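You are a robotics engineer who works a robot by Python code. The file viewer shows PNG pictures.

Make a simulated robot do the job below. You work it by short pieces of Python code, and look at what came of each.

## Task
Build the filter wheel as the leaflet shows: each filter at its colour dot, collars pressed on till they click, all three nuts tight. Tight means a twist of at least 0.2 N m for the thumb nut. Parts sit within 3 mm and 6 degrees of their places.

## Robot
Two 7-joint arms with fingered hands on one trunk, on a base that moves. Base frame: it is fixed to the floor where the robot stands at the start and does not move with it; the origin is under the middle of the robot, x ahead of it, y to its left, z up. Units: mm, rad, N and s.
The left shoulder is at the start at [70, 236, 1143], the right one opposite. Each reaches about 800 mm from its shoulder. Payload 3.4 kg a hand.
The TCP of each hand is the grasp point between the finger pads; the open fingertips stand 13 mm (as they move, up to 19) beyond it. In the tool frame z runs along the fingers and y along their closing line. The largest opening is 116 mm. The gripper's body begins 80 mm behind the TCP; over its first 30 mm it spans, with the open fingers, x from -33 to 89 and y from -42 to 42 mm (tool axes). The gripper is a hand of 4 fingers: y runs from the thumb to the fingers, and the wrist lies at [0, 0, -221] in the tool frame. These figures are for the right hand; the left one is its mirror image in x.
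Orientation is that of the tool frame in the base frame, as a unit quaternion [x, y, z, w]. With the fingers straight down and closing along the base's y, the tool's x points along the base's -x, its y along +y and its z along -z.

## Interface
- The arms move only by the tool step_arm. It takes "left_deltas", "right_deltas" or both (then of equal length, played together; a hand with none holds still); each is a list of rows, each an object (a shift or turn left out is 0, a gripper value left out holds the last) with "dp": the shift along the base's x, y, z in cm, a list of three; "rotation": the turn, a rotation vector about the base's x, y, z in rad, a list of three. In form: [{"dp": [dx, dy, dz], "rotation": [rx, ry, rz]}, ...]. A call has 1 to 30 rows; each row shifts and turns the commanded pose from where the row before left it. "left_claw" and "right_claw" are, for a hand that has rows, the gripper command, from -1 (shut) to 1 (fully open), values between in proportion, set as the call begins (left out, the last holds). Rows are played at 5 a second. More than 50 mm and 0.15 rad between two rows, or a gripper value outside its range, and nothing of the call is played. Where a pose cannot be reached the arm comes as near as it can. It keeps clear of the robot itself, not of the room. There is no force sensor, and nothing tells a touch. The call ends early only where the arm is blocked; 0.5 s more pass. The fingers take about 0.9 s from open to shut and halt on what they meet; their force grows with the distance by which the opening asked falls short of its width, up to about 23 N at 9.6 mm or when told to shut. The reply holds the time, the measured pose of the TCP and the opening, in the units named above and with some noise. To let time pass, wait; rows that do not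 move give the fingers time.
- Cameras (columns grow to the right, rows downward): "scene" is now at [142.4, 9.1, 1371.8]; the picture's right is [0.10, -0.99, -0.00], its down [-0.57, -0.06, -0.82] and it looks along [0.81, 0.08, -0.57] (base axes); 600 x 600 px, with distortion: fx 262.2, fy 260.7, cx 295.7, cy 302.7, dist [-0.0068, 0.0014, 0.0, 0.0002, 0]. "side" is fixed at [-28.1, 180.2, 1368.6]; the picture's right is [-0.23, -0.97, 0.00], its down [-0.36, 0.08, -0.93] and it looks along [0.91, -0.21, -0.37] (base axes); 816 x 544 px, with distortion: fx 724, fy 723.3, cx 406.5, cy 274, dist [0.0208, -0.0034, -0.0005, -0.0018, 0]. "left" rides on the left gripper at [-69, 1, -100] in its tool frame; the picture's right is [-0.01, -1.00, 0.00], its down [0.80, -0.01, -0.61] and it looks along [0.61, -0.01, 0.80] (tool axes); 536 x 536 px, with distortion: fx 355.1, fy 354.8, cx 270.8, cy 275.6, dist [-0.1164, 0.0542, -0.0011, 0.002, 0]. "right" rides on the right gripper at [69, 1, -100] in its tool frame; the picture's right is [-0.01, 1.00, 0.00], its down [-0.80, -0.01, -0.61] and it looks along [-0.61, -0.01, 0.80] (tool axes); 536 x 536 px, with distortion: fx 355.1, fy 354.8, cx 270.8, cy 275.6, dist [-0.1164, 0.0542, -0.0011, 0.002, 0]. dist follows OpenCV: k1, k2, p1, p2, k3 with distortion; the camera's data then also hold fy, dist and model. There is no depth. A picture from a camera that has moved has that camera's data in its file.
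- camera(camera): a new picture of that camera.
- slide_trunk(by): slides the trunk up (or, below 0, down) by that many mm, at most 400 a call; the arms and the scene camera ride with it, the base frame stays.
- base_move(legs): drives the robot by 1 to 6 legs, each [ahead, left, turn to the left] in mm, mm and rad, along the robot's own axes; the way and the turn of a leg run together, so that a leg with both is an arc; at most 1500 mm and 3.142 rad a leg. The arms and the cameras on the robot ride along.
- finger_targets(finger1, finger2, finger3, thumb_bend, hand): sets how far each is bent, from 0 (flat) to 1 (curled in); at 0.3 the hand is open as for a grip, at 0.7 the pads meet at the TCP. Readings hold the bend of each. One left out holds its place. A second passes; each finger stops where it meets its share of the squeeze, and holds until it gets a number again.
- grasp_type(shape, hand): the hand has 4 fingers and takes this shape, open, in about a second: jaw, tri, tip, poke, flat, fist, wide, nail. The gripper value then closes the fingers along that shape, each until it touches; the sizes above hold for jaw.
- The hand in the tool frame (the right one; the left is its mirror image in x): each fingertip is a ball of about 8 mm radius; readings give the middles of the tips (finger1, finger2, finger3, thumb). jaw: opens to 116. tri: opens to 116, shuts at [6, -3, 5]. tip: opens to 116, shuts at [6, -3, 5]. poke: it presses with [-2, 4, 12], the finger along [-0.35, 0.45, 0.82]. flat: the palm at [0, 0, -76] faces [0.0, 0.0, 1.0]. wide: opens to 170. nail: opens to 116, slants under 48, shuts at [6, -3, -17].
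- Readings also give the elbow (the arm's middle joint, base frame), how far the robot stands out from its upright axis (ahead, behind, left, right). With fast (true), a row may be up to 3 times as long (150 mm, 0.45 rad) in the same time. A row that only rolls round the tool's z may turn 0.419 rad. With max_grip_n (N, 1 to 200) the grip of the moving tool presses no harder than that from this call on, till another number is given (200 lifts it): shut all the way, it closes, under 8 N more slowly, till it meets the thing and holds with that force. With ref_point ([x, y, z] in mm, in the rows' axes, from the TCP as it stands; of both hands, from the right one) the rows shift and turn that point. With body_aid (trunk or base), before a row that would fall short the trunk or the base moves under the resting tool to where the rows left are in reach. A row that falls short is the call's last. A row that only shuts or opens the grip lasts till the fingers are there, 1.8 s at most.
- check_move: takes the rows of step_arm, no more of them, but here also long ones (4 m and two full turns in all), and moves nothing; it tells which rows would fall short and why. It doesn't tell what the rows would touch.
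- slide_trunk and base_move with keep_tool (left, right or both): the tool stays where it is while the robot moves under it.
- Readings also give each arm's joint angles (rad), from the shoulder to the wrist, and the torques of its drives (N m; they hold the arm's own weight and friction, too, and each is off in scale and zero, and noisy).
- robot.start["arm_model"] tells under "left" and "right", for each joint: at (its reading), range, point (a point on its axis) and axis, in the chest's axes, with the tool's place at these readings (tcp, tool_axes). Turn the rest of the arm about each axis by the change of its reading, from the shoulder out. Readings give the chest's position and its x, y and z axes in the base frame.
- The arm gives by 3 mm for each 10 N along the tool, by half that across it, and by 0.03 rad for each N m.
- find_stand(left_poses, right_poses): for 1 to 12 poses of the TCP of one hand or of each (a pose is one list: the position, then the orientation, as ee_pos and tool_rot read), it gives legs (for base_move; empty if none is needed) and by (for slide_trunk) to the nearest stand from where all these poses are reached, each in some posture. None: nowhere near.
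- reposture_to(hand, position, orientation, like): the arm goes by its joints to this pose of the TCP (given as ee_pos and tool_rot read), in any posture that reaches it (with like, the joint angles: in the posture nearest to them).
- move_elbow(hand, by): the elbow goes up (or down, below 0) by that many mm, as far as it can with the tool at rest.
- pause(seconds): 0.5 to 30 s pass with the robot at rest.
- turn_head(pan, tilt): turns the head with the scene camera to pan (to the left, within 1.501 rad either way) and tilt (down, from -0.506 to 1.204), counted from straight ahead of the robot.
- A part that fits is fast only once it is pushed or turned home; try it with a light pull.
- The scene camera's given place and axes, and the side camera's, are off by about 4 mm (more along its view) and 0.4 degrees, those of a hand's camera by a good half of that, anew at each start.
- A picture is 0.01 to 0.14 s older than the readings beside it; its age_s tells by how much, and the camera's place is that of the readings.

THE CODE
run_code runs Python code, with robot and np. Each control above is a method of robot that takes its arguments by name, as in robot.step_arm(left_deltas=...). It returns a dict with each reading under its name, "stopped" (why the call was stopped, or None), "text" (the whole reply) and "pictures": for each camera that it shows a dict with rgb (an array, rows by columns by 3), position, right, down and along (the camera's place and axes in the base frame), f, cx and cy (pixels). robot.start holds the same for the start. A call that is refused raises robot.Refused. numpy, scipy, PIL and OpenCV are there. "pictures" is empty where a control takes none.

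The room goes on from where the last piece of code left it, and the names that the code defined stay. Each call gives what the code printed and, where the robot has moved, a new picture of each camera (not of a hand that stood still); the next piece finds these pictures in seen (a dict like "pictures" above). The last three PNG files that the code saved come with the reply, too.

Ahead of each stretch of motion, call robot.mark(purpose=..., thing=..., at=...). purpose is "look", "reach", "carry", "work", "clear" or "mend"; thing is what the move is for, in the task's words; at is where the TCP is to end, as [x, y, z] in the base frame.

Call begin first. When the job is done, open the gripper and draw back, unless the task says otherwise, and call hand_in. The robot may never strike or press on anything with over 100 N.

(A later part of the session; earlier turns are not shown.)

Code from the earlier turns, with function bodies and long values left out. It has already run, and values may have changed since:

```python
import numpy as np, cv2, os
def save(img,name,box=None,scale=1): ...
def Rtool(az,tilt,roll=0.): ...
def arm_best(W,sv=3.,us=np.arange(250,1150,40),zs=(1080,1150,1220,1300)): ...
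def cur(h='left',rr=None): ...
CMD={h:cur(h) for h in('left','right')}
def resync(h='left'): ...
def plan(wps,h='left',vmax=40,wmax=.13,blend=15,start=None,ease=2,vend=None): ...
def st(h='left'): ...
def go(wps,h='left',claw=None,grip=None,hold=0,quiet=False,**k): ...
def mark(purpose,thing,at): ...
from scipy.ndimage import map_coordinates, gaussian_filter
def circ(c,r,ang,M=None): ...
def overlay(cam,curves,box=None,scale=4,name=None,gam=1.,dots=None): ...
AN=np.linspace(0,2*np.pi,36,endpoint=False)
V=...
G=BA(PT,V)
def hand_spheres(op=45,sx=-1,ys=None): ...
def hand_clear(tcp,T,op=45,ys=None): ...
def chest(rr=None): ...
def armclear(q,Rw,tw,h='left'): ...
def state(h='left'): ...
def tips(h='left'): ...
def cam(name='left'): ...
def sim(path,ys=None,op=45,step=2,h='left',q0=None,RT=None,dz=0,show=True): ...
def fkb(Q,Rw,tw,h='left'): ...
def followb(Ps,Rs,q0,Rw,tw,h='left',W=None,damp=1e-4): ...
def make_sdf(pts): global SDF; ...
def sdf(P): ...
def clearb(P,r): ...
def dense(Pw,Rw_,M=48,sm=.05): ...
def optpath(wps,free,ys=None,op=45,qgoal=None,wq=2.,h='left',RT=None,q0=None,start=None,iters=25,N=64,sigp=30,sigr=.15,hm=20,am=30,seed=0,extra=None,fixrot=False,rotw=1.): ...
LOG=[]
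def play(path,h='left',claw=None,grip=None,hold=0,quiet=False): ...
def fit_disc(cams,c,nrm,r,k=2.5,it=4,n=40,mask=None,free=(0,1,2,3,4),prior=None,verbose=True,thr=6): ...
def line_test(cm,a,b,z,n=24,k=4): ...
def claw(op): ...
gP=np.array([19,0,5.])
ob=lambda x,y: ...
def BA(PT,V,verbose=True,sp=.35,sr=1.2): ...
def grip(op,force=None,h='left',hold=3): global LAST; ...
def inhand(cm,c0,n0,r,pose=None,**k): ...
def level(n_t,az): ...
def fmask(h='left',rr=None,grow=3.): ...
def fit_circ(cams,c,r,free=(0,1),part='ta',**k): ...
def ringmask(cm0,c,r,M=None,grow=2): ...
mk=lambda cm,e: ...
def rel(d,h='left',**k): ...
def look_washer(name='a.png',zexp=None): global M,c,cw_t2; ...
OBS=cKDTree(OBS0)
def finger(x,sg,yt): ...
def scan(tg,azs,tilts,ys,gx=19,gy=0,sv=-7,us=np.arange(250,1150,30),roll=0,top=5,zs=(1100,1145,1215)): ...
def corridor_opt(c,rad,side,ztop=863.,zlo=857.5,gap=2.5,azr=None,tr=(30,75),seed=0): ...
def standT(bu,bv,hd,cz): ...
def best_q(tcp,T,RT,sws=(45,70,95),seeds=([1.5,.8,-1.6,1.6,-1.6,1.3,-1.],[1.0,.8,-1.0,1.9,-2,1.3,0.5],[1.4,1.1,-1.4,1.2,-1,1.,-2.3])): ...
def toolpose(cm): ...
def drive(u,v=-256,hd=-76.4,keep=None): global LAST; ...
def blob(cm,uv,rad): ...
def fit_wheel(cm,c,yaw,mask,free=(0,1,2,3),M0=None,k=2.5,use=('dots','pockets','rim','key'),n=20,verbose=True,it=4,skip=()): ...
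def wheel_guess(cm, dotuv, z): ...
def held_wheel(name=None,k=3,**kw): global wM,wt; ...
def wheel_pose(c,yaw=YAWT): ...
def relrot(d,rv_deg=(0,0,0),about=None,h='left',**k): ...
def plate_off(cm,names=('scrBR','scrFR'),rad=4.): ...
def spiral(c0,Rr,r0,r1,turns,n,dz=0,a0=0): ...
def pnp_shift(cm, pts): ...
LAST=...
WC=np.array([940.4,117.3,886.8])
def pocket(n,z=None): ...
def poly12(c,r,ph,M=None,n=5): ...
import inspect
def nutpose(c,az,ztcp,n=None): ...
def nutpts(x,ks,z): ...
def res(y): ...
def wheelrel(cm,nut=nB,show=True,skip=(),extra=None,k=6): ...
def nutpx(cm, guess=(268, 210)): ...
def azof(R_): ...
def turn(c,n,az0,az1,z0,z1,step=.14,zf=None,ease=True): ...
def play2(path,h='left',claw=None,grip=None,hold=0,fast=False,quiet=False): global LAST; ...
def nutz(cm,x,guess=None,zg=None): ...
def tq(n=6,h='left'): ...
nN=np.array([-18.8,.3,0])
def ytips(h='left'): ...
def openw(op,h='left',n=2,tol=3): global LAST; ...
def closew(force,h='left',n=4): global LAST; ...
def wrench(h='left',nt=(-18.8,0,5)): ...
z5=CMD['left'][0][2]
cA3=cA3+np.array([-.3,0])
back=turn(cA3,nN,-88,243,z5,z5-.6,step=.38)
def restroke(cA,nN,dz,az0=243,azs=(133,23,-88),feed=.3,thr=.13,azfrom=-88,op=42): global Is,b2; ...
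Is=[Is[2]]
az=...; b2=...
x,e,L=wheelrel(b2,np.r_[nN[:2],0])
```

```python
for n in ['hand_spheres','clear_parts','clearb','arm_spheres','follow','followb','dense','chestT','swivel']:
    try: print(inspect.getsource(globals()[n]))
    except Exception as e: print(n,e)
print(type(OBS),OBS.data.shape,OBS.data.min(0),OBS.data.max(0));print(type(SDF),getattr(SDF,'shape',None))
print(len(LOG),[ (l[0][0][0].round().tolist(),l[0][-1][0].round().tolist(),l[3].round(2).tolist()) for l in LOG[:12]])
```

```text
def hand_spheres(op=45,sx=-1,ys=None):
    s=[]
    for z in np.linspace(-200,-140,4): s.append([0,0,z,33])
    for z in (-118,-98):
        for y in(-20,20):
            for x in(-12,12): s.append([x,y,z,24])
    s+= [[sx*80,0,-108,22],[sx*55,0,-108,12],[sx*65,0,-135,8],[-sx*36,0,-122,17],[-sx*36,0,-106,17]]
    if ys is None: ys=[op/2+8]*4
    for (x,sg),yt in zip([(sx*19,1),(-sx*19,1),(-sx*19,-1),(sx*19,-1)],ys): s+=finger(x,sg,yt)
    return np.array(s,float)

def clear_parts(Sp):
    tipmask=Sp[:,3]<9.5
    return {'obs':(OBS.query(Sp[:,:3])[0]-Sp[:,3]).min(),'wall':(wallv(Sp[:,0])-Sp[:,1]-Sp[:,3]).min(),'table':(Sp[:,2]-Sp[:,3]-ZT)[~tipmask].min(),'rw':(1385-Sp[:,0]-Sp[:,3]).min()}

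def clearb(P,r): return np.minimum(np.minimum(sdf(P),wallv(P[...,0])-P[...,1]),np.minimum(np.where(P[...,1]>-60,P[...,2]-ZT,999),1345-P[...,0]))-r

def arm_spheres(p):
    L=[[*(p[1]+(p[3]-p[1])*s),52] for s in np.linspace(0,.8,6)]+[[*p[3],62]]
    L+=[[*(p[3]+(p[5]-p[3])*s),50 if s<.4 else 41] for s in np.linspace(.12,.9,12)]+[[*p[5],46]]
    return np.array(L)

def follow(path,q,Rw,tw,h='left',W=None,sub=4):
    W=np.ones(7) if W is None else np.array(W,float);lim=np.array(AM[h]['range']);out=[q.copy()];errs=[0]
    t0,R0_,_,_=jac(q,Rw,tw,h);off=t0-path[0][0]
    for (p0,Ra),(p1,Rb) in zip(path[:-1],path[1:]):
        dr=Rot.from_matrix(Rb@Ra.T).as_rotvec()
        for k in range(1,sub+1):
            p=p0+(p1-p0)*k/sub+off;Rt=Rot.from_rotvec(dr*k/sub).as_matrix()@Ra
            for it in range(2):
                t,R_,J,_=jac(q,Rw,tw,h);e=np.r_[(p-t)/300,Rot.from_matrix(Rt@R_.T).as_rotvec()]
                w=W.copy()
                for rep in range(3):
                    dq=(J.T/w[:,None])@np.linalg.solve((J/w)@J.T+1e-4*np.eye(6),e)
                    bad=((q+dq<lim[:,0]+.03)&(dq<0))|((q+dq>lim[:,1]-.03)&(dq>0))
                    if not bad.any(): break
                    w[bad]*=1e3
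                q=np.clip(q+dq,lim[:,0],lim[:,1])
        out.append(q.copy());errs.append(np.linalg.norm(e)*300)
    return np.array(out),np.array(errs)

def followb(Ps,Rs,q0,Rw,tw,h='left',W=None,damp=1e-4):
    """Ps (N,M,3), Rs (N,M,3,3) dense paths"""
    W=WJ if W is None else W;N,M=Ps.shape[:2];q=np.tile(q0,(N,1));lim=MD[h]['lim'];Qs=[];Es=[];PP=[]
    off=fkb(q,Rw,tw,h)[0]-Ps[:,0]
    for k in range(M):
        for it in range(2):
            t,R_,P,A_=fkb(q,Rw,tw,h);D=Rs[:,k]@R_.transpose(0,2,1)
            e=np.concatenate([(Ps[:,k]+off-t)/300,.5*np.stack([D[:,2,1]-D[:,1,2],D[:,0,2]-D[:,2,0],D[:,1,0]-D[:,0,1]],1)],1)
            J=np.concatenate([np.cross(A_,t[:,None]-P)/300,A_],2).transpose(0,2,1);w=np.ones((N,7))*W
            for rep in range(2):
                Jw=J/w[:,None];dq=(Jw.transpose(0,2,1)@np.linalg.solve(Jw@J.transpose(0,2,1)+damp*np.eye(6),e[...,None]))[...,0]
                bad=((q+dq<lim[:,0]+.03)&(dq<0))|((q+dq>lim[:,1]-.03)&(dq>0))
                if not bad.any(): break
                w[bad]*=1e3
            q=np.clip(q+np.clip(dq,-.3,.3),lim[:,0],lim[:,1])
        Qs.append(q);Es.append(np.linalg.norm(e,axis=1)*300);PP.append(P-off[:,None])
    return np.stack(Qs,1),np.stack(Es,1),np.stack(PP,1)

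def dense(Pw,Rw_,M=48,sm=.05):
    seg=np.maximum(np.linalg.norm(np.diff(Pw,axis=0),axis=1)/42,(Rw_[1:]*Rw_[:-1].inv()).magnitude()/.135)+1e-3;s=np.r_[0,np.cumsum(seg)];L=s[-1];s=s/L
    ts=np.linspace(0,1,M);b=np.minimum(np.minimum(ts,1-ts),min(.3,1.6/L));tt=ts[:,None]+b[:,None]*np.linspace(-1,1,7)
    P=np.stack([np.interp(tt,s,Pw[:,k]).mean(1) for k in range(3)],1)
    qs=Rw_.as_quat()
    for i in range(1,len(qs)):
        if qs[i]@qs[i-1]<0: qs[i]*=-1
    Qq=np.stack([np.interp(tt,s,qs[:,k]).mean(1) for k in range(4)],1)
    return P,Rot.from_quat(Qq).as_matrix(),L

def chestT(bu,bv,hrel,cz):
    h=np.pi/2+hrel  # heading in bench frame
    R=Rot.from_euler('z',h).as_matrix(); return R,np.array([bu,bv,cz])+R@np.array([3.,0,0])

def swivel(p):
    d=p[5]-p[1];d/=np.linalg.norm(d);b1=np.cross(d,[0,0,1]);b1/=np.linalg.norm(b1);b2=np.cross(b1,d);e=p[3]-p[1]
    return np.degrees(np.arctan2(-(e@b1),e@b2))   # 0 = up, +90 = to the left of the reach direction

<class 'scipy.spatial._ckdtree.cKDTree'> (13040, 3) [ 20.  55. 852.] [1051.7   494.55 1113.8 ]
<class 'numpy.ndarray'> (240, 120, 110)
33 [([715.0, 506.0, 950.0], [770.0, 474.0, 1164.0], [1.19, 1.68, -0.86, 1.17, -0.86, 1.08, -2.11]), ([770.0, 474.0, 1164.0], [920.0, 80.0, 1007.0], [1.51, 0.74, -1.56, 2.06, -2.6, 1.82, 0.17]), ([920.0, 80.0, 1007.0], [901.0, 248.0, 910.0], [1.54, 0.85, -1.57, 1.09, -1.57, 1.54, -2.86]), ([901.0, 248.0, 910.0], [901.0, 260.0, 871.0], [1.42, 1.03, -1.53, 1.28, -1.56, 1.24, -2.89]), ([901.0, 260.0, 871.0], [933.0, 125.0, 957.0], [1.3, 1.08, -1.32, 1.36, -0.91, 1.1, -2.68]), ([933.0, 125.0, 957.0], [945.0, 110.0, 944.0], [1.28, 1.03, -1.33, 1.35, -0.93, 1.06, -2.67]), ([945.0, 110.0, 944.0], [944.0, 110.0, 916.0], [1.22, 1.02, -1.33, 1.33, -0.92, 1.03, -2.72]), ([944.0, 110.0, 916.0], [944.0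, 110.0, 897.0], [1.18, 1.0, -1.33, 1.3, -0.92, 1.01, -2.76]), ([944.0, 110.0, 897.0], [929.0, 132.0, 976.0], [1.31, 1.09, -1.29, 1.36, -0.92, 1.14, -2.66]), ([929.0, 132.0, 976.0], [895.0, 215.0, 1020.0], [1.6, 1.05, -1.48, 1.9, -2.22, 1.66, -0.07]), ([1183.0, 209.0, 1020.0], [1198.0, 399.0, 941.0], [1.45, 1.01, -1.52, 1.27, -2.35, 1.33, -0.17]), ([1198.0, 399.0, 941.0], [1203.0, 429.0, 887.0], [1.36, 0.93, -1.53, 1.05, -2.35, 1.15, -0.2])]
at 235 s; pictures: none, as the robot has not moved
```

```python
ZW=886.8;ZF=ZW-5.5   # wheel top, pocket floor
def cylsdf(P,C):
    C=np.array(C,float);d=np.linalg.norm(P[...,None,:2]-C[:,:2],axis=-1)-C[:,2];z=P[...,None,2]-C[:,3]
    return np.minimum(np.maximum(d,z),0)+np.hypot(np.maximum(d,0),np.maximum(z,0))
FIX={'hub':(940.35,117.25,14,903),'nut':(940.35,117.25,12.6,917.5),'pL':(835.6,119.4,8,930),'sL':(835.6,119.4,3,947),'pR':(1045.8,115.4,8,930),'sR':(1045.8,115.4,3,947)}
def near_clear(tcp,T,ys,placed=(),collars=(),extra={}):
    H=hand_spheres(45,-1,ys);Pw=H[:,:3]@T.T+tcp;C=dict(FIX);C.update(extra)
    for n in placed: C[n]=(*pocket(n)[:2],15,ZF+14)
    for n in collars: C['c'+n]=(*pocket(n)[:2],19,ZW+12)
    d=cylsdf(Pw,list(C.values()))-H[:,3,None];j=d.min(0).argmin()
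    wt=(cylsdf(Pw,[(940.35,117.25,79,ZW)])[:,0]-H[:,3])[H[:,3]>8.5].min()
    return round(d.min(),1),list(C)[j],round(wt,1)
print(pocket('yellow'),WC)
for name,placed in (('yellow',()),('brown',('yellow',)),('purple',('brown',)),('green',('yellow',)),('teal',('green',))):
    print(name)
    for tilt in (25,35,45,57):
        ok=[]
        for az in range(-180,180,10):
            T=Rtool(az,tilt);tcp=np.r_[pocket(name)[:2],ZW+7.5]-T@gP
            c=min(near_clear(tcp,T,[24,24,24,24],placed)[0],near_clear(tcp,T,[6,20,20,6],placed)[0]);o=hand_clear(tcp,T,ys=[24]*4)['obs']
            if c>1.5 and o>1.5: ok.append((az,round(min(c,o))))
        print('  ',tilt,ok)
```

```text
[918.03  65.96 886.8 ] [940.4 117.3 886.8]
yellow
   25 [(-160, 4), (-150, 10), (-140, 18), (-130, 25), (-120, 29), (-110, 25), (-100, 25), (-90, 20), (-80, 13), (-70, 6), (-10, 5), (140, 5)]
   35 [(-150, 4), (-140, 12), (-130, 19), (-120, 24), (-110, 25), (-100, 20), (-90, 15), (-80, 7), (-10, 8), (0, 4), (10, 2), (50, 3), (60, 4), (70, 4), (80, 4), (130, 4), (140, 6), (150, 4)]
   45 [(-140, 7), (-130, 11), (-120, 17), (-110, 19), (-100, 12), (-90, 8), (-20, 4), (-10, 9), (0, 8), (10, 3), (40, 3), (50, 8), (60, 8), (70, 9), (80, 8), (90, 4), (120, 2), (130, 6), (140, 9), (150, 7)]
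   57 [(-130, 2), (-120, 10), (-110, 13), (-100, 4), (0, 7), (10, 7), (20, 7), (30, 8), (40, 11), (50, 15), (60, 16), (70, 16), (80, 16), (90, 12), (100, 9), (110, 7), (120, 7), (130, 8), (140, 12), (150, 8), (160, 2)]
brown
   25 [(-150, 2), (-140, 4), (0, 3), (10, 4), (70, 7), (80, 14), (90, 21), (100, 24), (110, 25), (120, 30), (130, 23), (140, 16), (150, 9), (160, 2)]
   35 [(-150, 5), (-140, 6), (-130, 4), (-80, 4), (-70, 5), (-60, 4), (-50, 2), (-10, 3), (0, 5), (10, 7), (80, 8), (90, 17), (100, 22), (110, 26), (120, 23), (130, 18), (140, 11), (150, 3)]
   45 [(-150, 8), (-140, 8), (-130, 5), (-100, 2), (-90, 6), (-80, 8), (-70, 9), (-60, 8), (-50, 7), (-40, 3), (-10, 4), (0, 8), (10, 9), (20, 3), (80, 3), (90, 8), (100, 14), (110, 21), (120, 16), (130, 10), (140, 6)]
   57 [(-160, 4), (-150, 9), (-140, 11), (-130, 8), (-120, 7), (-110, 7), (-50, 13), (-40, 10), (-30, 8), (-20, 7), (-10, 7), (0, 4), (100, 6), (110, 14), (120, 8)]
purple
   25 [(-180, 2), (-40, 5), (20, 4), (30, 10), (40, 8), (50, 6), (60, 2), (170, 5)]
   35 [(-180, 5), (-170, 2), (-130, 4), (-120, 2), (-50, 4), (-40, 6), (-30, 4), (30, 4), (40, 6), (50, 3), (60, 2), (170, 8)]
   45 [(-180, 8), (-170, 3), (-140, 3), (-130, 6), (-120, 2), (-40, 4), (-30, 7), (40, 3), (160, 4), (170, 9)]
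   57 [(-180, 5), (-170, 7), (-160, 7), (-150, 8), (-140, 10), (-130, 6), (-120, 2), (-30, 4), (-20, 2)]
green
   25 [(-180, 2), (-170, 4), (-60, 2), (-50, 6), (-40, 9), (-30, 9), (-20, 2), (30, 2), (40, 4)]
   35 [(-180, 5), (-170, 7), (-60, 2), (-50, 4), (-40, 6), (-30, 3), (30, 5), (40, 6), (50, 3), (120, 2), (130, 2), (170, 3)]
   45 [(-180, 8), (-170, 9), (-160, 3), (-40, 4), (30, 6), (40, 3), (120, 2), (130, 6), (140, 2), (170, 4)]
   57 [(-180, 4), (20, 3), (30, 3), (120, 2), (130, 6), (140, 10), (150, 8), (160, 7), (170, 7)]
teal
   25 [(-130, 5), (0, 2), (10, 7), (20, 6)]
   35 [(-140, 2), (-10, 2), (0, 5), (10, 7)]
   45 [(-150, 2), (0, 2), (70, 4), (80, 4), (90, 2)]
   57 [(-160, 6), (-150, 2), (70, 5)]
at 235 s; pictures: none, as the robot has not moved
```

```python
import time
def pickpose(c,az,tilt,gy,zc=859.7,gx=19):
    T=Rtool(az,tilt);return np.array([c[0],c[1],zc])-T@np.array([gx,gy,5.]),T
t0=time.time()
for name in ('yellow','brown','purple'):
    print(name)
    for tilt in (30,37,45,52,57):
        rows=[]
        for az in range(0,75,5):
            best=None
            for gy in (0,6,12,15):
                D=25.5;ys=[8,D+gy,D-gy,30]
                tcp,T=pickpose(G[name],az,tilt,gy);hc=hand_clear(tcp,T,ys=ys);m=min(hc['obs'],hc['wall'])
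                if best is None or m>best[0]+1.5: best=(m,gy,tcp,T)
            if best[0]>4:
                ab=arm_best(best[2]-221*best[3][:,2],sv=-13,us=np.arange(365,520,30),zs=(1100,1145,1215,1277))
                if ab[0]>8: rows.append((az,round(best[0]),best[1],int(ab[0]),int(ab[1]),ab[2],ab[3]))
        print('  ',tilt,rows)
print(time.time()-t0)
```

```text
yellow
   30 [(15, 5, 15, 92, 365, 1145, 538), (20, 8, 15, 86, 365, 1100, 527), (25, 11, 15, 81, 365, 1100, 521), (30, 12, 15, 74, 365, 1100, 516), (35, 12, 15, 67, 365, 1100, 512), (40, 13, 15, 60, 365, 1100, 509), (45, 13, 15, 53, 365, 1100, 506), (50, 14, 15, 46, 365, 1100, 504), (55, 15, 15, 39, 365, 1100, 503), (60, 11, 12, 35, 365, 1100, 503), (65, 9, 12, 28, 365, 1100, 504), (70, 7, 12, 21, 395, 1100, 493)]
   37 [(15, 6, 15, 108, 365, 1145, 528), (20, 10, 15, 102, 365, 1145, 520), (25, 13, 15, 96, 365, 1145, 513), (30, 15, 15, 88, 365, 1145, 506), (35, 16, 15, 81, 365, 1100, 494), (40, 17, 15, 72, 365, 1100, 489), (45, 18, 15, 64, 365, 1145, 492), (50, 19, 15, 56, 365, 1100, 482), (55, 20, 15, 46, 365, 1100, 481), (60, 20, 12, 39, 365, 1100, 481), (65, 17, 6, 35, 365, 1100, 481), (70, 14, 0, 32, 365, 1100, 481)]
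   45 [(15, 7, 15, 111, 365, 1215, 540), (20, 11, 15, 104, 365, 1215, 530), (25, 15, 15, 94, 395, 1215, 515), (30, 19, 15, 85, 365, 1215, 513), (35, 20, 15, 76, 365, 1215, 505), (40, 21, 15, 66, 425, 1277, 513), (45, 23, 15, 58, 425, 1277, 507), (50, 24, 15, 51, 455, 1277, 498), (55, 26, 15, 44, 425, 1277, 499), (60, 24, 12, 39, 365, 1215, 488), (65, 20, 6, 36, 365, 1215, 488), (70, 16, 0, 31, 395, 1215, 478)]
   52 [(10, 5, 15, 111, 365, 1215, 551), (15, 8, 15, 105, 395, 1215, 535), (20, 12, 15, 97, 365, 1215, 527), (25, 17, 15, 86, 365, 1215, 516), (30, 21, 15, 75, 365, 1215, 507), (35, 24, 15, 65, 365, 1215, 499), (40, 26, 15, 54, 365, 1215, 491), (45, 27, 15, 44, 365, 1215, 486), (50, 23, 6, 40, 395, 1215, 477), (55, 21, 0, 35, 365, 1215, 482), (60, 13, 0, 25, 485, 1277, 485), (65, 7, 0, 21, 485, 1277, 481), (70, 7, 12, 16, 425, 1215, 458)]
   57 [(10, 5, 15, 100, 425, 1215, 549), (15, 9, 15, 95, 425, 1215, 535), (20, 13, 15, 86, 365, 1215, 527), (25, 18, 15, 77, 365, 1215, 516), (30, 22, 15, 67, 365, 1215, 505), (35, 24, 12, 58, 365, 1215, 498), (40, 26, 12, 47, 365, 1215, 490), (45, 24, 6, 40, 365, 1215, 486), (50, 22, 0, 33, 395, 1215, 475), (55, 10, 0, 23, 365, 1215, 477)]
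brown
   30 [(25, 6, 15, 39, 395, 1100, 538), (30, 7, 15, 33, 395, 1100, 533), (35, 7, 15, 27, 365, 1100, 542), (40, 7, 15, 21, 395, 1100, 527), (45, 8, 15, 15, 425, 1100, 513), (50, 8, 15, 10, 395, 1100, 523)]
   37 [(20, 4, 15, 60, 365, 1100, 539), (25, 8, 15, 53, 365, 1100, 532), (30, 10, 15, 46, 365, 1100, 527), (35, 10, 15, 38, 365, 1100, 522), (40, 11, 15, 30, 365, 1100, 518), (45, 12, 15, 22, 365, 1100, 516), (50, 13, 15, 15, 365, 1100, 514)]
   45 [(20, 6, 15, 72, 365, 1145, 532), (25, 10, 15, 65, 365, 1145, 524), (30, 14, 15, 56, 365, 1145, 517), (35, 15, 15, 47, 365, 1100, 503), (40, 16, 15, 37, 365, 1145, 506), (45, 17, 15, 28, 365, 1100, 494), (50, 17, 12, 19, 365, 1100, 492), (55, 12, 0, 19, 365, 1100, 493), (60, 9, 0, 9, 365, 1100, 492)]
   52 [(20, 7, 15, 73, 395, 1215, 539), (25, 11, 15, 65, 395, 1215, 529), (30, 16, 15, 56, 365, 1215, 529), (35, 18, 15, 48, 395, 1215, 512), (40, 20, 15, 39, 365, 1215, 516), (45, 22, 15, 30, 365, 1215, 512), (50, 18, 6, 26, 395, 1145, 476), (55, 16, 0, 20, 365, 1100, 476), (60, 6, 0, 11, 365, 1100, 475)]
   57 [(20, 8, 15, 67, 365, 1145, 521), (25, 12, 15, 57, 395, 1215, 527), (30, 17, 15, 47, 425, 1215, 511), (35, 19, 12, 40, 485, 1277, 525), (40, 20, 12, 31, 485, 1277, 516), (45, 22, 12, 24, 425, 1215, 489), (50, 21, 6, 21, 455, 1277, 510), (55, 18, 0, 17, 365, 1215, 504), (60, 6, 0, 9, 365, 1215, 503)]
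purple
   30 []
   37 []
   45 [(25, 5, 15, 30, 395, 1100, 532), (30, 9, 15, 23, 395, 1100, 525), (35, 10, 15, 14, 365, 1100, 534)]
   52 [(25, 7, 15, 38, 365, 1100, 532), (30, 11, 15, 28, 365, 1145, 534), (35, 14, 15, 21, 365, 1100, 519), (40, 15, 15, 10, 365, 1100, 514)]
   57 [(25, 8, 15, 39, 365, 1145, 536), (30, 12, 15, 31, 425, 1145, 505), (35, 14, 12, 24, 365, 1145, 522), (40, 16, 12, 16, 365, 1100, 506), (45, 14, 6, 10, 365, 1145, 515)]
17.779232501983643
at 235 s; pictures: none, as the robot has not moved
```

```python
Rw,tw=chest();print(tw)
for name,tilt,azs in (('yellow',45,(45,50,55)),('brown',48,(35,40,45)),('purple',55,(30,35,40))):
    for az in azs:
        s=[]
        for gy in (0,5,10):
            D=25;tcp,T=pickpose(G[name],az,tilt,gy);hc=hand_clear(tcp,T,ys=[8,D+gy,D-gy,25]);hc2=hand_clear(tcp,T,ys=[D+gy,D+gy,D-gy,25]);s.append((gy,round(hc['obs']),round(hc['wall']),round(hc2['wall'])))
        tcp,T=pickpose(G[name],az,tilt,5)
        print(name,az,s)
        for cz in (1145,1200): print('     ',cz,best_q(tcp,T,(Rw,np.r_[tw[:2],cz])))
for name,tilt,placed in (('yellow',45,()),('brown',48,()),('brown',48,('purple',)),('purple',55,()),('purple',55,('brown',))):
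    ok=[]
    for az in range(-100,100,10):
        T=Rtool(az,tilt);tcp=np.r_[pocket(name)[:2],ZW+7.5]-T@gP
        c=min(near_clear(tcp,T,[24,24,24,24],placed)[0],near_clear(tcp,T,[6,20,20,6],placed)[0]);o=hand_clear(tcp,T,ys=[24]*4)['obs']
        if c>1.5 and o>1.5: ok.append((az,round(min(c,o))))
    print(name,placed,ok)
```

```text
[ 446.21 -257.03 1276.4 ]
yellow 45 [(0, 42, 12, 6), (5, 40, 16, 8), (10, 39, 19, 8)]
      1145 (0.38, 45, 57, array([ 0.56,  1.97, -1.36,  1.52, -0.84,  0.1 , -1.85]))
      1200 (0.38, 45, 57, array([ 0.69,  1.83, -1.54,  1.42, -0.53,  0.04, -2.2 ]))
yellow 50 [(0, 42, 15, 8), (5, 41, 18, 8), (10, 40, 21, 8)]
      1145 (0.32, 45, 48, array([ 0.53,  1.97, -1.32,  1.56, -1.76,  0.11, -0.85]))
      1200 (0.32, 45, 48, array([ 0.63,  1.83, -1.48,  1.46, -2.48,  0.08, -0.18]))
yellow 55 [(0, 43, 17, 9), (5, 40, 20, 9), (10, 37, 23, 9)]
      1145 (0.27, 45, 40, array([ 0.49,  1.97, -1.28,  1.59, -2.17,  0.19, -0.36]))
      1200 (0.27, 70, 40, array([ 1.64,  1.91, -2.14,  1.5 , -2.19,  0.38, -0.75]))
brown 35 [(0, 36, 4, -4), (5, 34, 8, -2), (10, 33, 12, 1)]
      1145 (0.33, 70, 50, array([ 1.42,  1.81, -1.85,  1.36, -1.2 ,  0.34, -1.87]))
      1200 (0.27, 95, 41, array([-0.67,  1.15,  0.55,  1.26, -1.61,  0.51, -1.88]))
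brown 40 [(0, 36, 6, -1), (5, 34, 10, 1), (10, 33, 14, 4)]
      1145 (0.29, 70, 43, array([ 1.39,  1.81, -1.82,  1.42, -1.53,  0.32, -1.48]))
      1200 (0.23, 95, 34, array([-0.68,  1.14,  0.56,  1.31, -1.82,  0.49, -1.61]))
brown 45 [(0, 36, 9, 2), (5, 33, 12, 4), (10, 29, 16, 4)]
      1145 (0.22, 70, 33, array([ 1.36,  1.81, -1.79,  1.46, -1.84,  0.34, -1.11]))
      1200 (np.float64(0.19), 70, 31, array([ 1.88,  1.76, -2.37,  1.35, -1.96,  0.26, -1.05]))
purple 30 [(0, 29, 1, -8), (5, 27, 5, -6), (10, 26, 8, -3)]
      1145 (0.22, 70, 33, array([ 1.76,  1.67, -2.2 ,  1.24, -0.8 ,  0.24, -2.29]))
      1200 (0.13, 95, 20, array([-0.3 ,  1.19,  0.17,  1.11, -1.32,  0.38, -2.2 ]))
purple 35 [(0, 28, 3, -5), (5, 27, 7, -2), (10, 26, 11, 0)]
      1145 (0.17, 70, 25, array([ 1.65,  1.67, -2.09,  1.3 , -1.34,  0.18, -1.7 ]))
      1200 (0.1, 95, 15, array([-0.33,  1.19,  0.19,  1.17, -1.64,  0.34, -1.82]))
purple 40 [(0, 28, 6, -1), (5, 26, 10, 1), (10, 22, 13, 2)]
      1145 (0.1, 70, 15, array([ 1.57,  1.67, -2.02,  1.35, -1.98,  0.2 , -1.  ]))
      1200 (0.07, 95, 11, array([-0.35,  1.19,  0.19,  1.23, -2.01,  0.33, -1.41]))
yellow () [(-100, 12), (-90, 8), (-20, 4), (-10, 9), (0, 8), (10, 3), (40, 3), (50, 8), (60, 8), (70, 9), (80, 8), (90, 4)]
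brown () [(-100, 4), (-90, 7), (-80, 10), (-70, 11), (-60, 10), (-50, 8), (-40, 4), (-30, 2), (-20, 2), (-10, 5), (0, 9), (10, 5), (80, 2), (90, 6)]
brown ('purple',) [(-60, 2), (-50, 6), (-40, 4), (-30, 2), (-20, 2), (-10, 5), (0, 9), (10, 5)]
purple () [(-100, 12), (-90, 5), (-80, 4), (-70, 6), (-60, 6), (-50, 8), (-40, 11), (-30, 8), (50, 3), (60, 11), (70, 14), (80, 5)]
purple ('brown',) [(-30, 4)]
at 235 s; pictures: none, as the robot has not moved
```

```python
def wheelobs():
    pts=[]
    for z in np.arange(890,918,4): pts.append(circ([940.35,117.25,z],13,AN[::3]))
    pts.append(np.array([[940.35,117.25,917.5]]))
    return np.vstack(pts)
tY,TY=pickpose(G['yellow'],46,45,3);print(tY)
preY=tY+np.array([-16,-16,52.])
Rw,tw=chest();DZ=1145-tw[2]
p0,R0=CMD['left']
t0=time.time()
wps=[(p0+[0,0,55],R0),(np.array([820,150,1060.]),Rtool(-25,15)),(np.array([640,300,1170.]),Rtool(20,32)),(preY+[-25,-25,-DZ+50],Rtool(42,43)),(preY+[0,0,-DZ],TY)]
pathY=optpath(wps,[1,2,3],op=40,qgoal=[1.3,1.9,-1.8,1.5,-1.3,.35,-1.7],wq=1.,iters=25)
q=sim(pathY,op=40,step=2)
print(time.time()-t0)
q2=sim(plan([(tY,TY)],start=(preY,TY),vmax=15),op=36,step=2,q0=q,dz=DZ)
for dz in (0,-40,-80,DZ): print(dz,armclear(q,Rw,tw+[0,0,dz])[0],hand_clear(preY+[0,0,dz-DZ],TY,40))
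```

```text
[611.82 542.41 876.67]
cost 28.5 arm 105 hand 20 jm 0.43 err 0.9 [ 1.52  2.13 -1.72  1.65 -1.67  0.6  -1.42]
0 [926. 134. 914.] e 0.0 [ 1.29  0.69 -1.56  1.19 -1.71  1.35 -2.19] sw 90 arm 164 {'obs': 22, 'wall': 392, 'table': 78}
2 [916. 144. 962.] e 0.1 [ 1.36  0.8  -1.52  1.33 -1.69  1.41 -2.14] sw 91 arm 157 {'obs': 39, 'wall': 380, 'table': 125}
4 [ 874.  192. 1015.] e 0.2 [ 1.4   1.1  -1.46  1.57 -1.63  1.41 -1.99] sw 92 arm 145 {'obs': 73, 'wall': 327, 'table': 175}
6 [ 826.  245. 1058.] e 0.1 [ 1.42  1.39 -1.4   1.74 -1.57  1.36 -1.89] sw 92 arm 157 {'obs': 81, 'wall': 272, 'table': 215}
8 [ 777.  298. 1101.] e 0.1 [ 1.46  1.65 -1.35  1.83 -1.51  1.31 -1.81] sw 93 arm 174 {'obs': 49, 'wall': 222, 'table': 254}
10 [ 728.  352. 1143.] e 0.1 [ 1.51  1.86 -1.32  1.84 -1.45  1.27 -1.76] sw 96 arm 190 {'obs': 26, 'wall': 173, 'table': 294}
12 [ 679.  416. 1160.] e 0.2 [ 1.54  1.99 -1.33  1.76 -1.43  1.2  -1.73] sw 97 arm 164 {'obs': 29, 'wall': 112, 'table': 310}
14 [ 635.  479. 1131.] e 0.2 [ 1.55  2.09 -1.46  1.68 -1.47  0.98 -1.67] sw 93 arm 134 {'obs': 25, 'wall': 57, 'table': 277}
16 [ 602.  520. 1073.] e 0.4 [ 1.53  2.13 -1.67  1.66 -1.62  0.67 -1.49] sw 84 arm 118 {'obs': 45, 'wall': 28, 'table': 217}
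17 [ 596.  526. 1060.] e 0.1 [ 1.53  2.13 -1.72  1.65 -1.67  0.6  -1.43] sw 82 arm 110 {'obs': 48, 'wall': 24, 'table': 204}
8.184846878051758
0 [596. 526. 929.] e 0.0 [ 1.53  2.13 -1.72  1.65 -1.67  0.6  -1.43] sw 82 arm 67 {'obs': 65, 'wall': 25, 'table': 72}
2 [600. 531. 914.] e 0.0 [ 1.53  2.1  -1.76  1.62 -1.67  0.56 -1.42] sw 81 arm 67 {'obs': 64, 'wall': 20, 'table': 58}
4 [607. 538. 891.] e 0.0 [ 1.54  2.04 -1.84  1.56 -1.66  0.49 -1.42] sw 78 arm 67 {'obs': 47, 'wall': 13, 'table': 34}
6 [612. 542. 877.] e 0.0 [ 1.54  2.   -1.88  1.51 -1.65  0.45 -1.42] sw 76 arm 62 {'obs': 39, 'wall': 8, 'table': 20}
0 110 {'obs': np.float64(47.601017859889296), 'wall': np.float64(23.99327633221253), 'table': np.float64(203.64093161146502), 'rw': np.float64(746.904529205388)}
-40 85 {'obs': np.float64(46.69097166640914), 'wall': np.float64(23.99327633221253), 'table': np.float64(163.64093161146502), 'rw': np.float64(746.904529205388)}
-80 69 {'obs': np.float64(57.77868990742898), 'wall': np.float64(23.99327633221253), 'table': np.float64(123.64093161146502), 'rw': np.float64(746.904529205388)}
-131.4000000000001 67 {'obs': np.float64(64.52142136275751), 'wall': np.float64(23.99327633221253), 'table': np.float64(72.24093161146493), 'rw': np.float64(746.904529205388)}
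at 235 s; pictures: none, as the robot has not moved
```

```python
wps=[(p0+[0,0,55],R0),(np.array([800,200,1090.]),Rtool(-25,15)),(np.array([660,390,1190.]),Rtool(20,32)),(preY+[-15,-35,-DZ+60],Rtool(42,43)),(preY+[0,0,-DZ],TY)]
pathY=optpath(wps,[1,2,3],op=40,qgoal=[1.3,1.9,-1.8,1.5,-1.3,.35,-1.7],wq=1.,iters=25,hm=38)
q=sim(pathY,op=40,step=2)
print([p.round(1).tolist() for p,_ in pathY[:4]])
```

```text
cost 40.2 arm 105 hand 24 jm 0.40 err 0.6 [ 1.65  2.14 -1.76  1.65 -1.72  0.66 -1.44]
0 [926. 134. 914.] e 0.0 [ 1.29  0.69 -1.56  1.19 -1.71  1.35 -2.19] sw 90 arm 164 {'obs': 22, 'wall': 392, 'table': 78}
2 [918. 142. 962.] e 0.1 [ 1.36  0.79 -1.53  1.32 -1.69  1.42 -2.14] sw 91 arm 158 {'obs': 39, 'wall': 383, 'table': 125}
4 [ 880.  181. 1022.] e 0.1 [ 1.42  1.06 -1.46  1.57 -1.64  1.45 -1.96] sw 92 arm 146 {'obs': 73, 'wall': 339, 'table': 182}
6 [ 836.  229. 1070.] e 0.1 [ 1.46  1.33 -1.4   1.74 -1.59  1.43 -1.82] sw 94 arm 163 {'obs': 103, 'wall': 288, 'table': 227}
8 [ 792.  284. 1111.] e 0.1 [ 1.5   1.56 -1.35  1.82 -1.56  1.41 -1.73] sw 95 arm 181 {'obs': 70, 'wall': 237, 'table': 265}
10 [ 749.  339. 1150.] e 0.1 [ 1.55  1.74 -1.3   1.82 -1.53  1.39 -1.66] sw 98 arm 198 {'obs': 44, 'wall': 187, 'table': 301}
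12 [ 704.  393. 1182.] e 0.1 [ 1.59  1.88 -1.27  1.78 -1.53  1.37 -1.59] sw 101 arm 188 {'obs': 48, 'wall': 135, 'table': 332}
14 [ 651.  443. 1182.] e 0.1 [ 1.6   2.02 -1.3   1.75 -1.56  1.28 -1.5 ] sw 101 arm 163 {'obs': 47, 'wall': 92, 'table': 331}
16 [ 603.  489. 1141.] e 0.2 [ 1.61  2.14 -1.45  1.73 -1.62  1.06 -1.42] sw 96 arm 144 {'obs': 43, 'wall': 56, 'table': 287}
18 [ 595.  521. 1074.] e 0.2 [ 1.64  2.15 -1.71  1.68 -1.71  0.73 -1.43] sw 89 arm 122 {'obs': 47, 'wall': 29, 'table': 218}
19 [ 596.  526. 1060.] e 0.0 [ 1.65  2.14 -1.76  1.65 -1.72  0.66 -1.44] sw 87 arm 110 {'obs': 48, 'wall': 24, 'table': 204}
[[925.7, 133.5, 914.3], [925.7, 133.5, 929.6], [917.7, 141.8, 961.9], [900.5, 159.5, 994.2]]
at 235 s; pictures: none, as the robot has not moved
```

```python
mark('clear','thumb nut',p0+[0,0,50])
openw(40)
b2=cam('left');overlay(b2,[],(175,100,360,285),4,'a.png',gam=.6)
mark('reach','yellow filter',tY)
r=play(pathY)
state()
print(hand_clear(*cur(),40))
```

```text
open 0 [ 29.3  28.  -27.  -28. ] 236.3
t=241.4 tcp [ 597.8  524.5 1063. ] err [ 2.  -1.9  2.9] [-9. -3.  5.] open 39.9 q [ 1.63  2.14 -1.75  1.67 -1.73  0.66 -1.4 ] elb [ 279.  195. 1263.] cz 1273.2
swivel 87 armclear 106 fk off [ 1.8  0.2 -1. ] shoulder [ 455.  -14. 1273.] elbow [ 276.  195. 1260.]
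{'obs': np.float64(45.77439658351763), 'wall': np.float64(25.741289255258152), 'table': np.float64(206.32247424086358), 'rw': np.float64(744.8505524253154)}
at 241 s; pictures: scene, left, side, a.png
```

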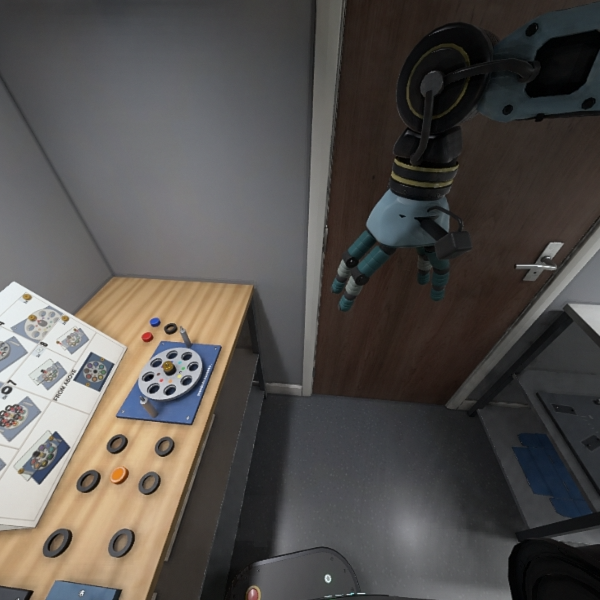

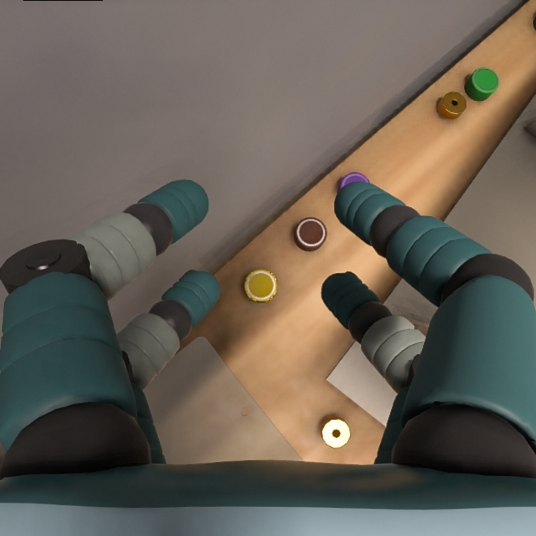

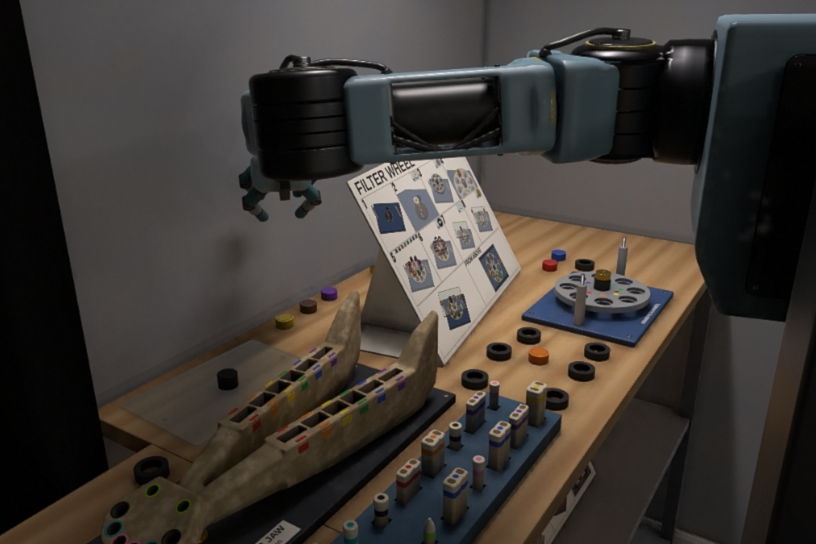

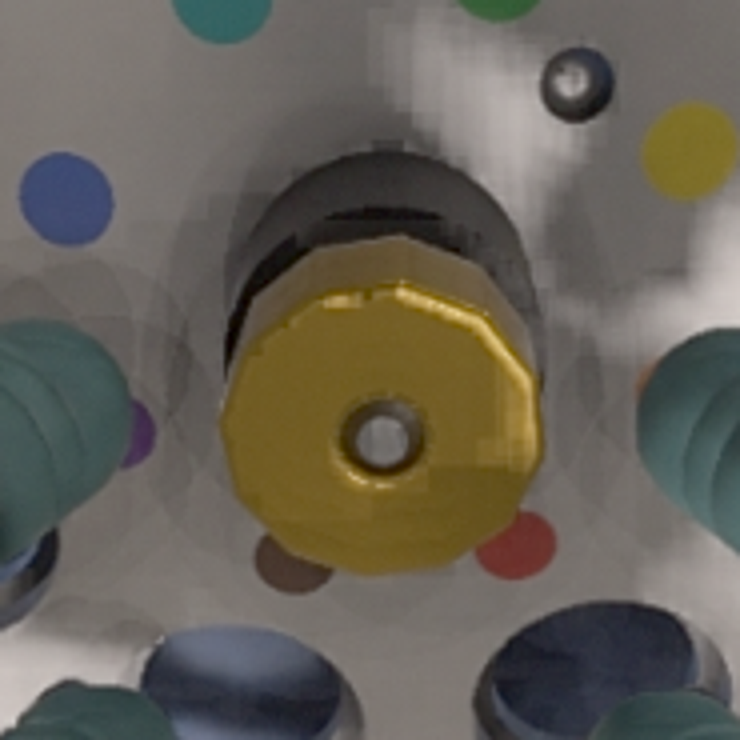

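```python
V['cov1']=cam('left')
def slide(by,keep=None):
    global LAST
    z0=LAST['chest position'][2]
    LAST=robot.slide_trunk(by=float(by),**({'keep_tool':keep} if keep else {}))
    if LAST['stopped']: print('STOPPED',LAST['stopped'])
    resync();resync('right');st()
c1=V['cov1']
for n in ('yellow','brown'): fit_circ([c1],np.r_[G[n][:2],863.2],15,k=4,free=(0,1,3))
slide(-133)
c2=cam('left');V['y2']=c2
xx=fit_circ([c2],np.r_[G['yellow'][:2],863.2],15,k=5,free=(0,1,3),mask=fmask())
overlay(c2,[circ(xx[:3],xx[3],AN)],None,1.8,'a.png')
```

```text
fit [600.81 539.42 863.2   12.8    0.  ] med 0.26 n 31
 fit [669.83 542.15 863.2   13.19   0.  ] med 0.07 n 32
t=243.6 tcp [597.2 523.5 930.3] err [0. 0. 0.] [0. 0. 0.] open 39.9 q [ 1.65  2.14 -1.77  1.67 -1.74  0.66 -1.41] elb [ 279.  194. 1130.] cz 1143.9
 fit [601.95 538.31 863.2   14.68   0.  ] med 0.12 n 32
at 244 s; pictures: scene, right, left, side, a.png
```

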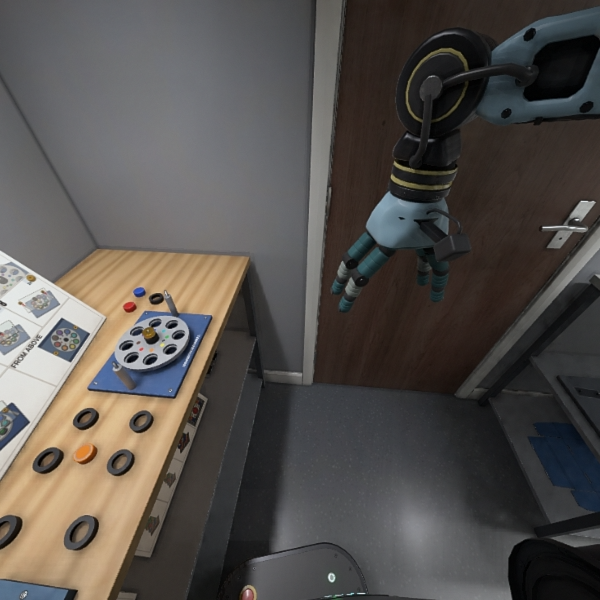

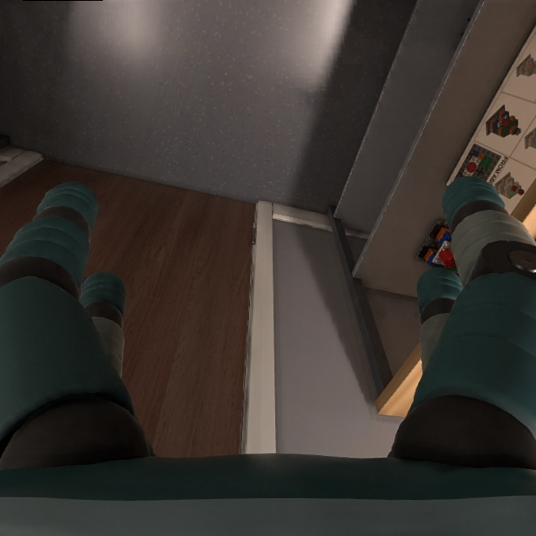

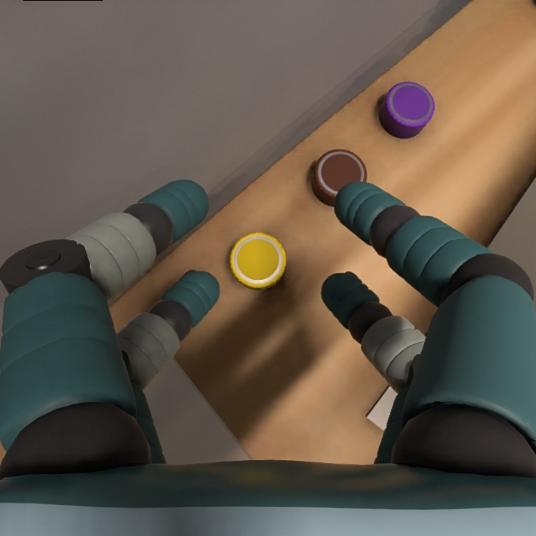

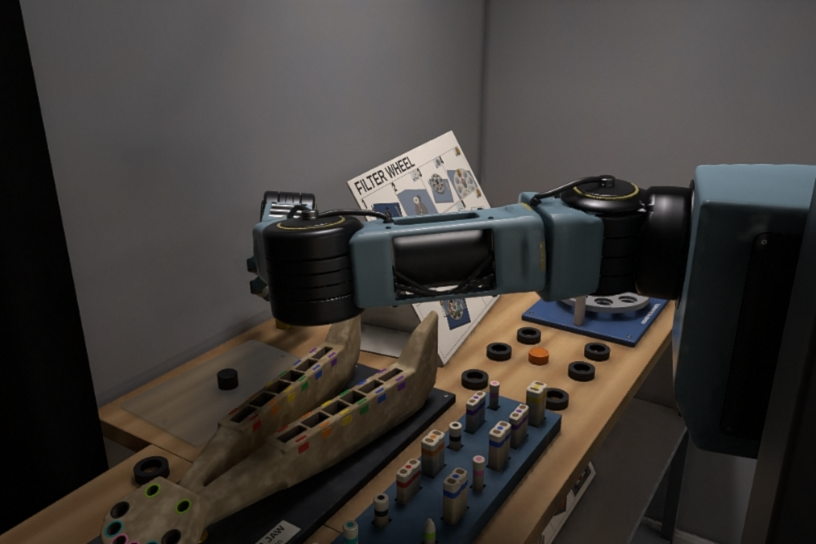

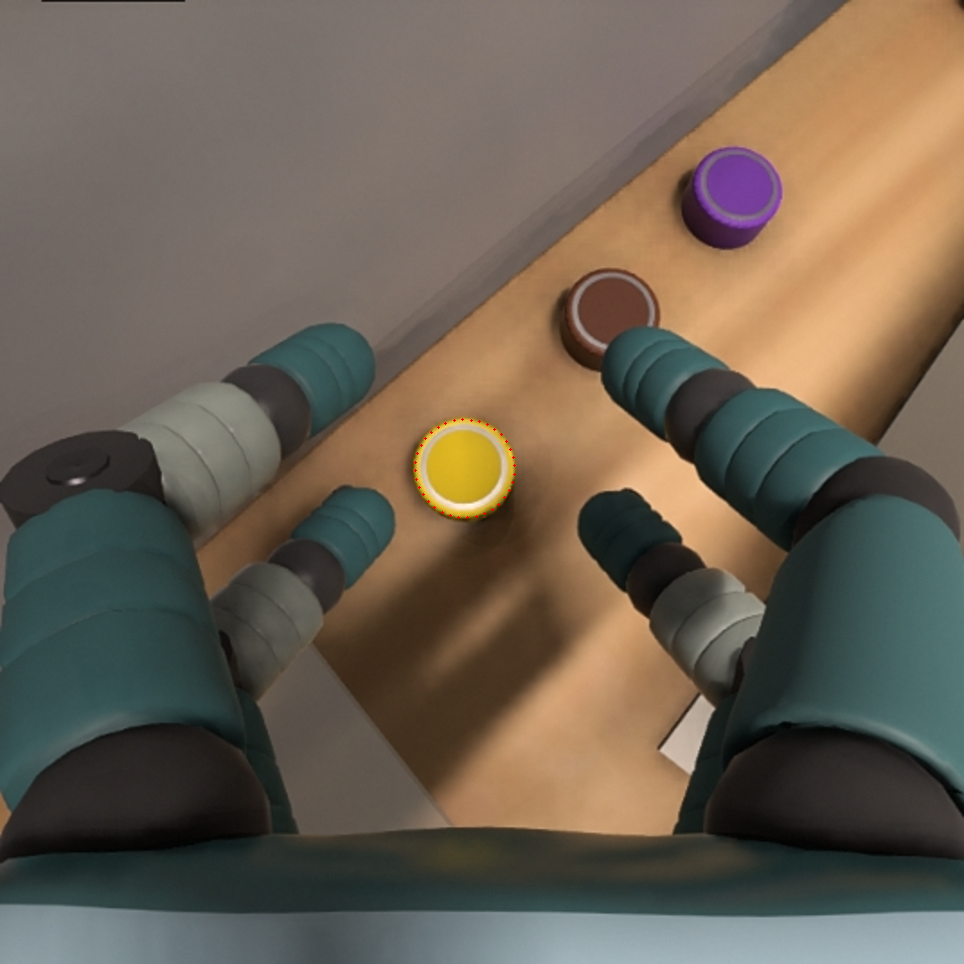

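```python
def radial(cm,c,M=None,rs=np.arange(8,19,.25),mask=None):
    f=cm.rgb.astype(float);out=[]
    for r_ in rs:
        uv=cm.proj(circ(c,r_,np.linspace(0,2*np.pi,90,endpoint=False),M))
        if mask is not None: uv=uv[mask(cm,uv)]
        out.append([np.median(map_coordinates(f[...,i],[uv[:,1],uv[:,0]],order=1)) for i in range(3)])
    return rs,np.array(out)
xi=fit_circ([c2],xx[:3],11.4,k=1.8,free=(0,1,3));xo=fit_circ([c2],xi[:3],13,k=1.5,free=(0,1,3))
rs,pr=radial(c2,xi[:3]);print(np.c_[rs,pr.round()][8:36].tolist())
for n in ('brown','purple'):
    y_=fit_circ([c2],np.r_[G[n][:2],863.2],11.4,k=2.5,free=(0,1,3),mask=fmask())
I1=overlay(c2,[],(220,222,296,298),7);I2=overlay(c2,[],(368,72,444,148),7)
save(np.hstack([I1,I2]),'a.png')
```

```text
fit [602.01 538.66 863.2   11.08   0.  ] med 0.04 n 32
 fit [601.95 538.8  863.2   13.07   0.  ] med 0.05 n 29
[[10.0, 205.0, 168.0, 38.0], [10.25, 203.0, 167.0, 44.0], [10.5, 200.0, 166.0, 55.0], [10.75, 202.0, 170.0, 73.0], [11.0, 207.0, 178.0, 96.0], [11.25, 212.0, 185.0, 123.0], [11.5, 215.0, 193.0, 148.0], [11.75, 216.0, 195.0, 162.0], [12.0, 213.0, 194.0, 166.0], [12.25, 213.0, 193.0, 161.0], [12.5, 215.0, 192.0, 148.0], [12.75, 218.0, 192.0, 130.0], [13.0, 224.0, 195.0, 113.0], [13.25, 229.0, 196.0, 94.0], [13.5, 229.0, 193.0, 74.0], [13.75, 224.0, 186.0, 57.0], [14.0, 215.0, 177.0, 46.0], [14.25, 204.0, 166.0, 39.0], [14.5, 188.0, 150.0, 38.0], [14.75, 170.0, 132.0, 34.0], [15.0, 151.0, 116.0, 29.0], [15.25, 126.0, 95.0, 24.0], [15.5, 108.0, 80.0, 28.0], [15.75, 104.0, 76.0, 37.0], [16.0, 108.0, 79.0, 47.0], [16.25, 116.0, 86.0, 55.0], [16.5, 123.0, 92.0, 62.0], [16.75, 126.0, 94.0, 67.0]]
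 fit [670.19 542.66 863.2   12.05   0.  ] med 0.18 n 26
 fit [733.61 545.73 863.2   12.62   0.  ] med 0.49 n 30
at 244 s; pictures: a.png
```

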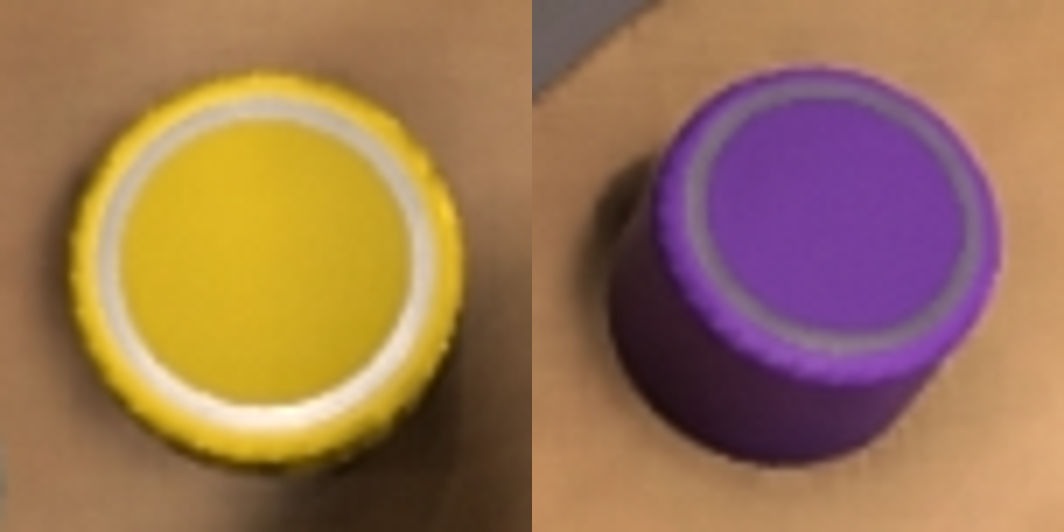

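```python
def ringfit(cm,c,free=(0,1,2),k=2.5,mask=None,nrm=(0,0,1),verbose=True):
    c=fit_circ([cm],c,11.05,k=k,free=(0,1),mask=mask,verbose=False)[:3] if k>2.5 else np.array(c,float)
    return fit_disc([cm],c,nrm,[11.05,13.05],k=1.6,free=free,mask=mask,verbose=verbose)
G['yellow']=np.array([602.0,538.6,863.2])
pc,Rc_=toolpose(c2);dcam=CMD['left'][0]-pc;print('cmd - cam tool',dcam)
tY,TY=pickpose(G['yellow'],46,45,2)
tgt=tY+dcam*.5
mark('reach','yellow filter',tY)
r=go([(tgt+[-2,-2,20],TY),(tgt,TY)],vmax=16,blend=8,hold=1)
c3=cam('left');pc,Rc_=toolpose(c3);fm=fmask()
c_,M_=ringfit(c3,G['yellow'],mask=fm,k=4)
print('filter top in tool',Rc_.T@(c_-pc),' rel. pinch centre',c_-(pc+Rc_@gP),'tips',tips().round(1))
overlay(c3,[circ(c_,11.05,AN),circ(c_,13.05,AN)],(130,150,410,430),3.2,'a.png')
```

```text
cmd - cam tool [-0.86 -2.18  0.59]
t=245.2 tcp [609.8 545.  877.5] err [-0.1  1.8  0.5] [-1. -5. -5.] open 39.9 q [ 1.65  2.01 -1.95  1.5  -1.67  0.48 -1.45] elb [ 306.  213. 1126.] cz 1144.0
 disc [602.07 537.37 864.66] n [0. 0. 1.] med 0.23 80
filter top in tool [16.52  1.82  0.75]  rel. pinch centre [-2.19  0.38  4.75] tips [[599.8 577.5 887.9]
 [582.5 557.  860.2]
 [623.3 518.6 860.6]
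 [641.4 537.7 887.2]]
at 245 s; pictures: scene, left, side, a.png
```

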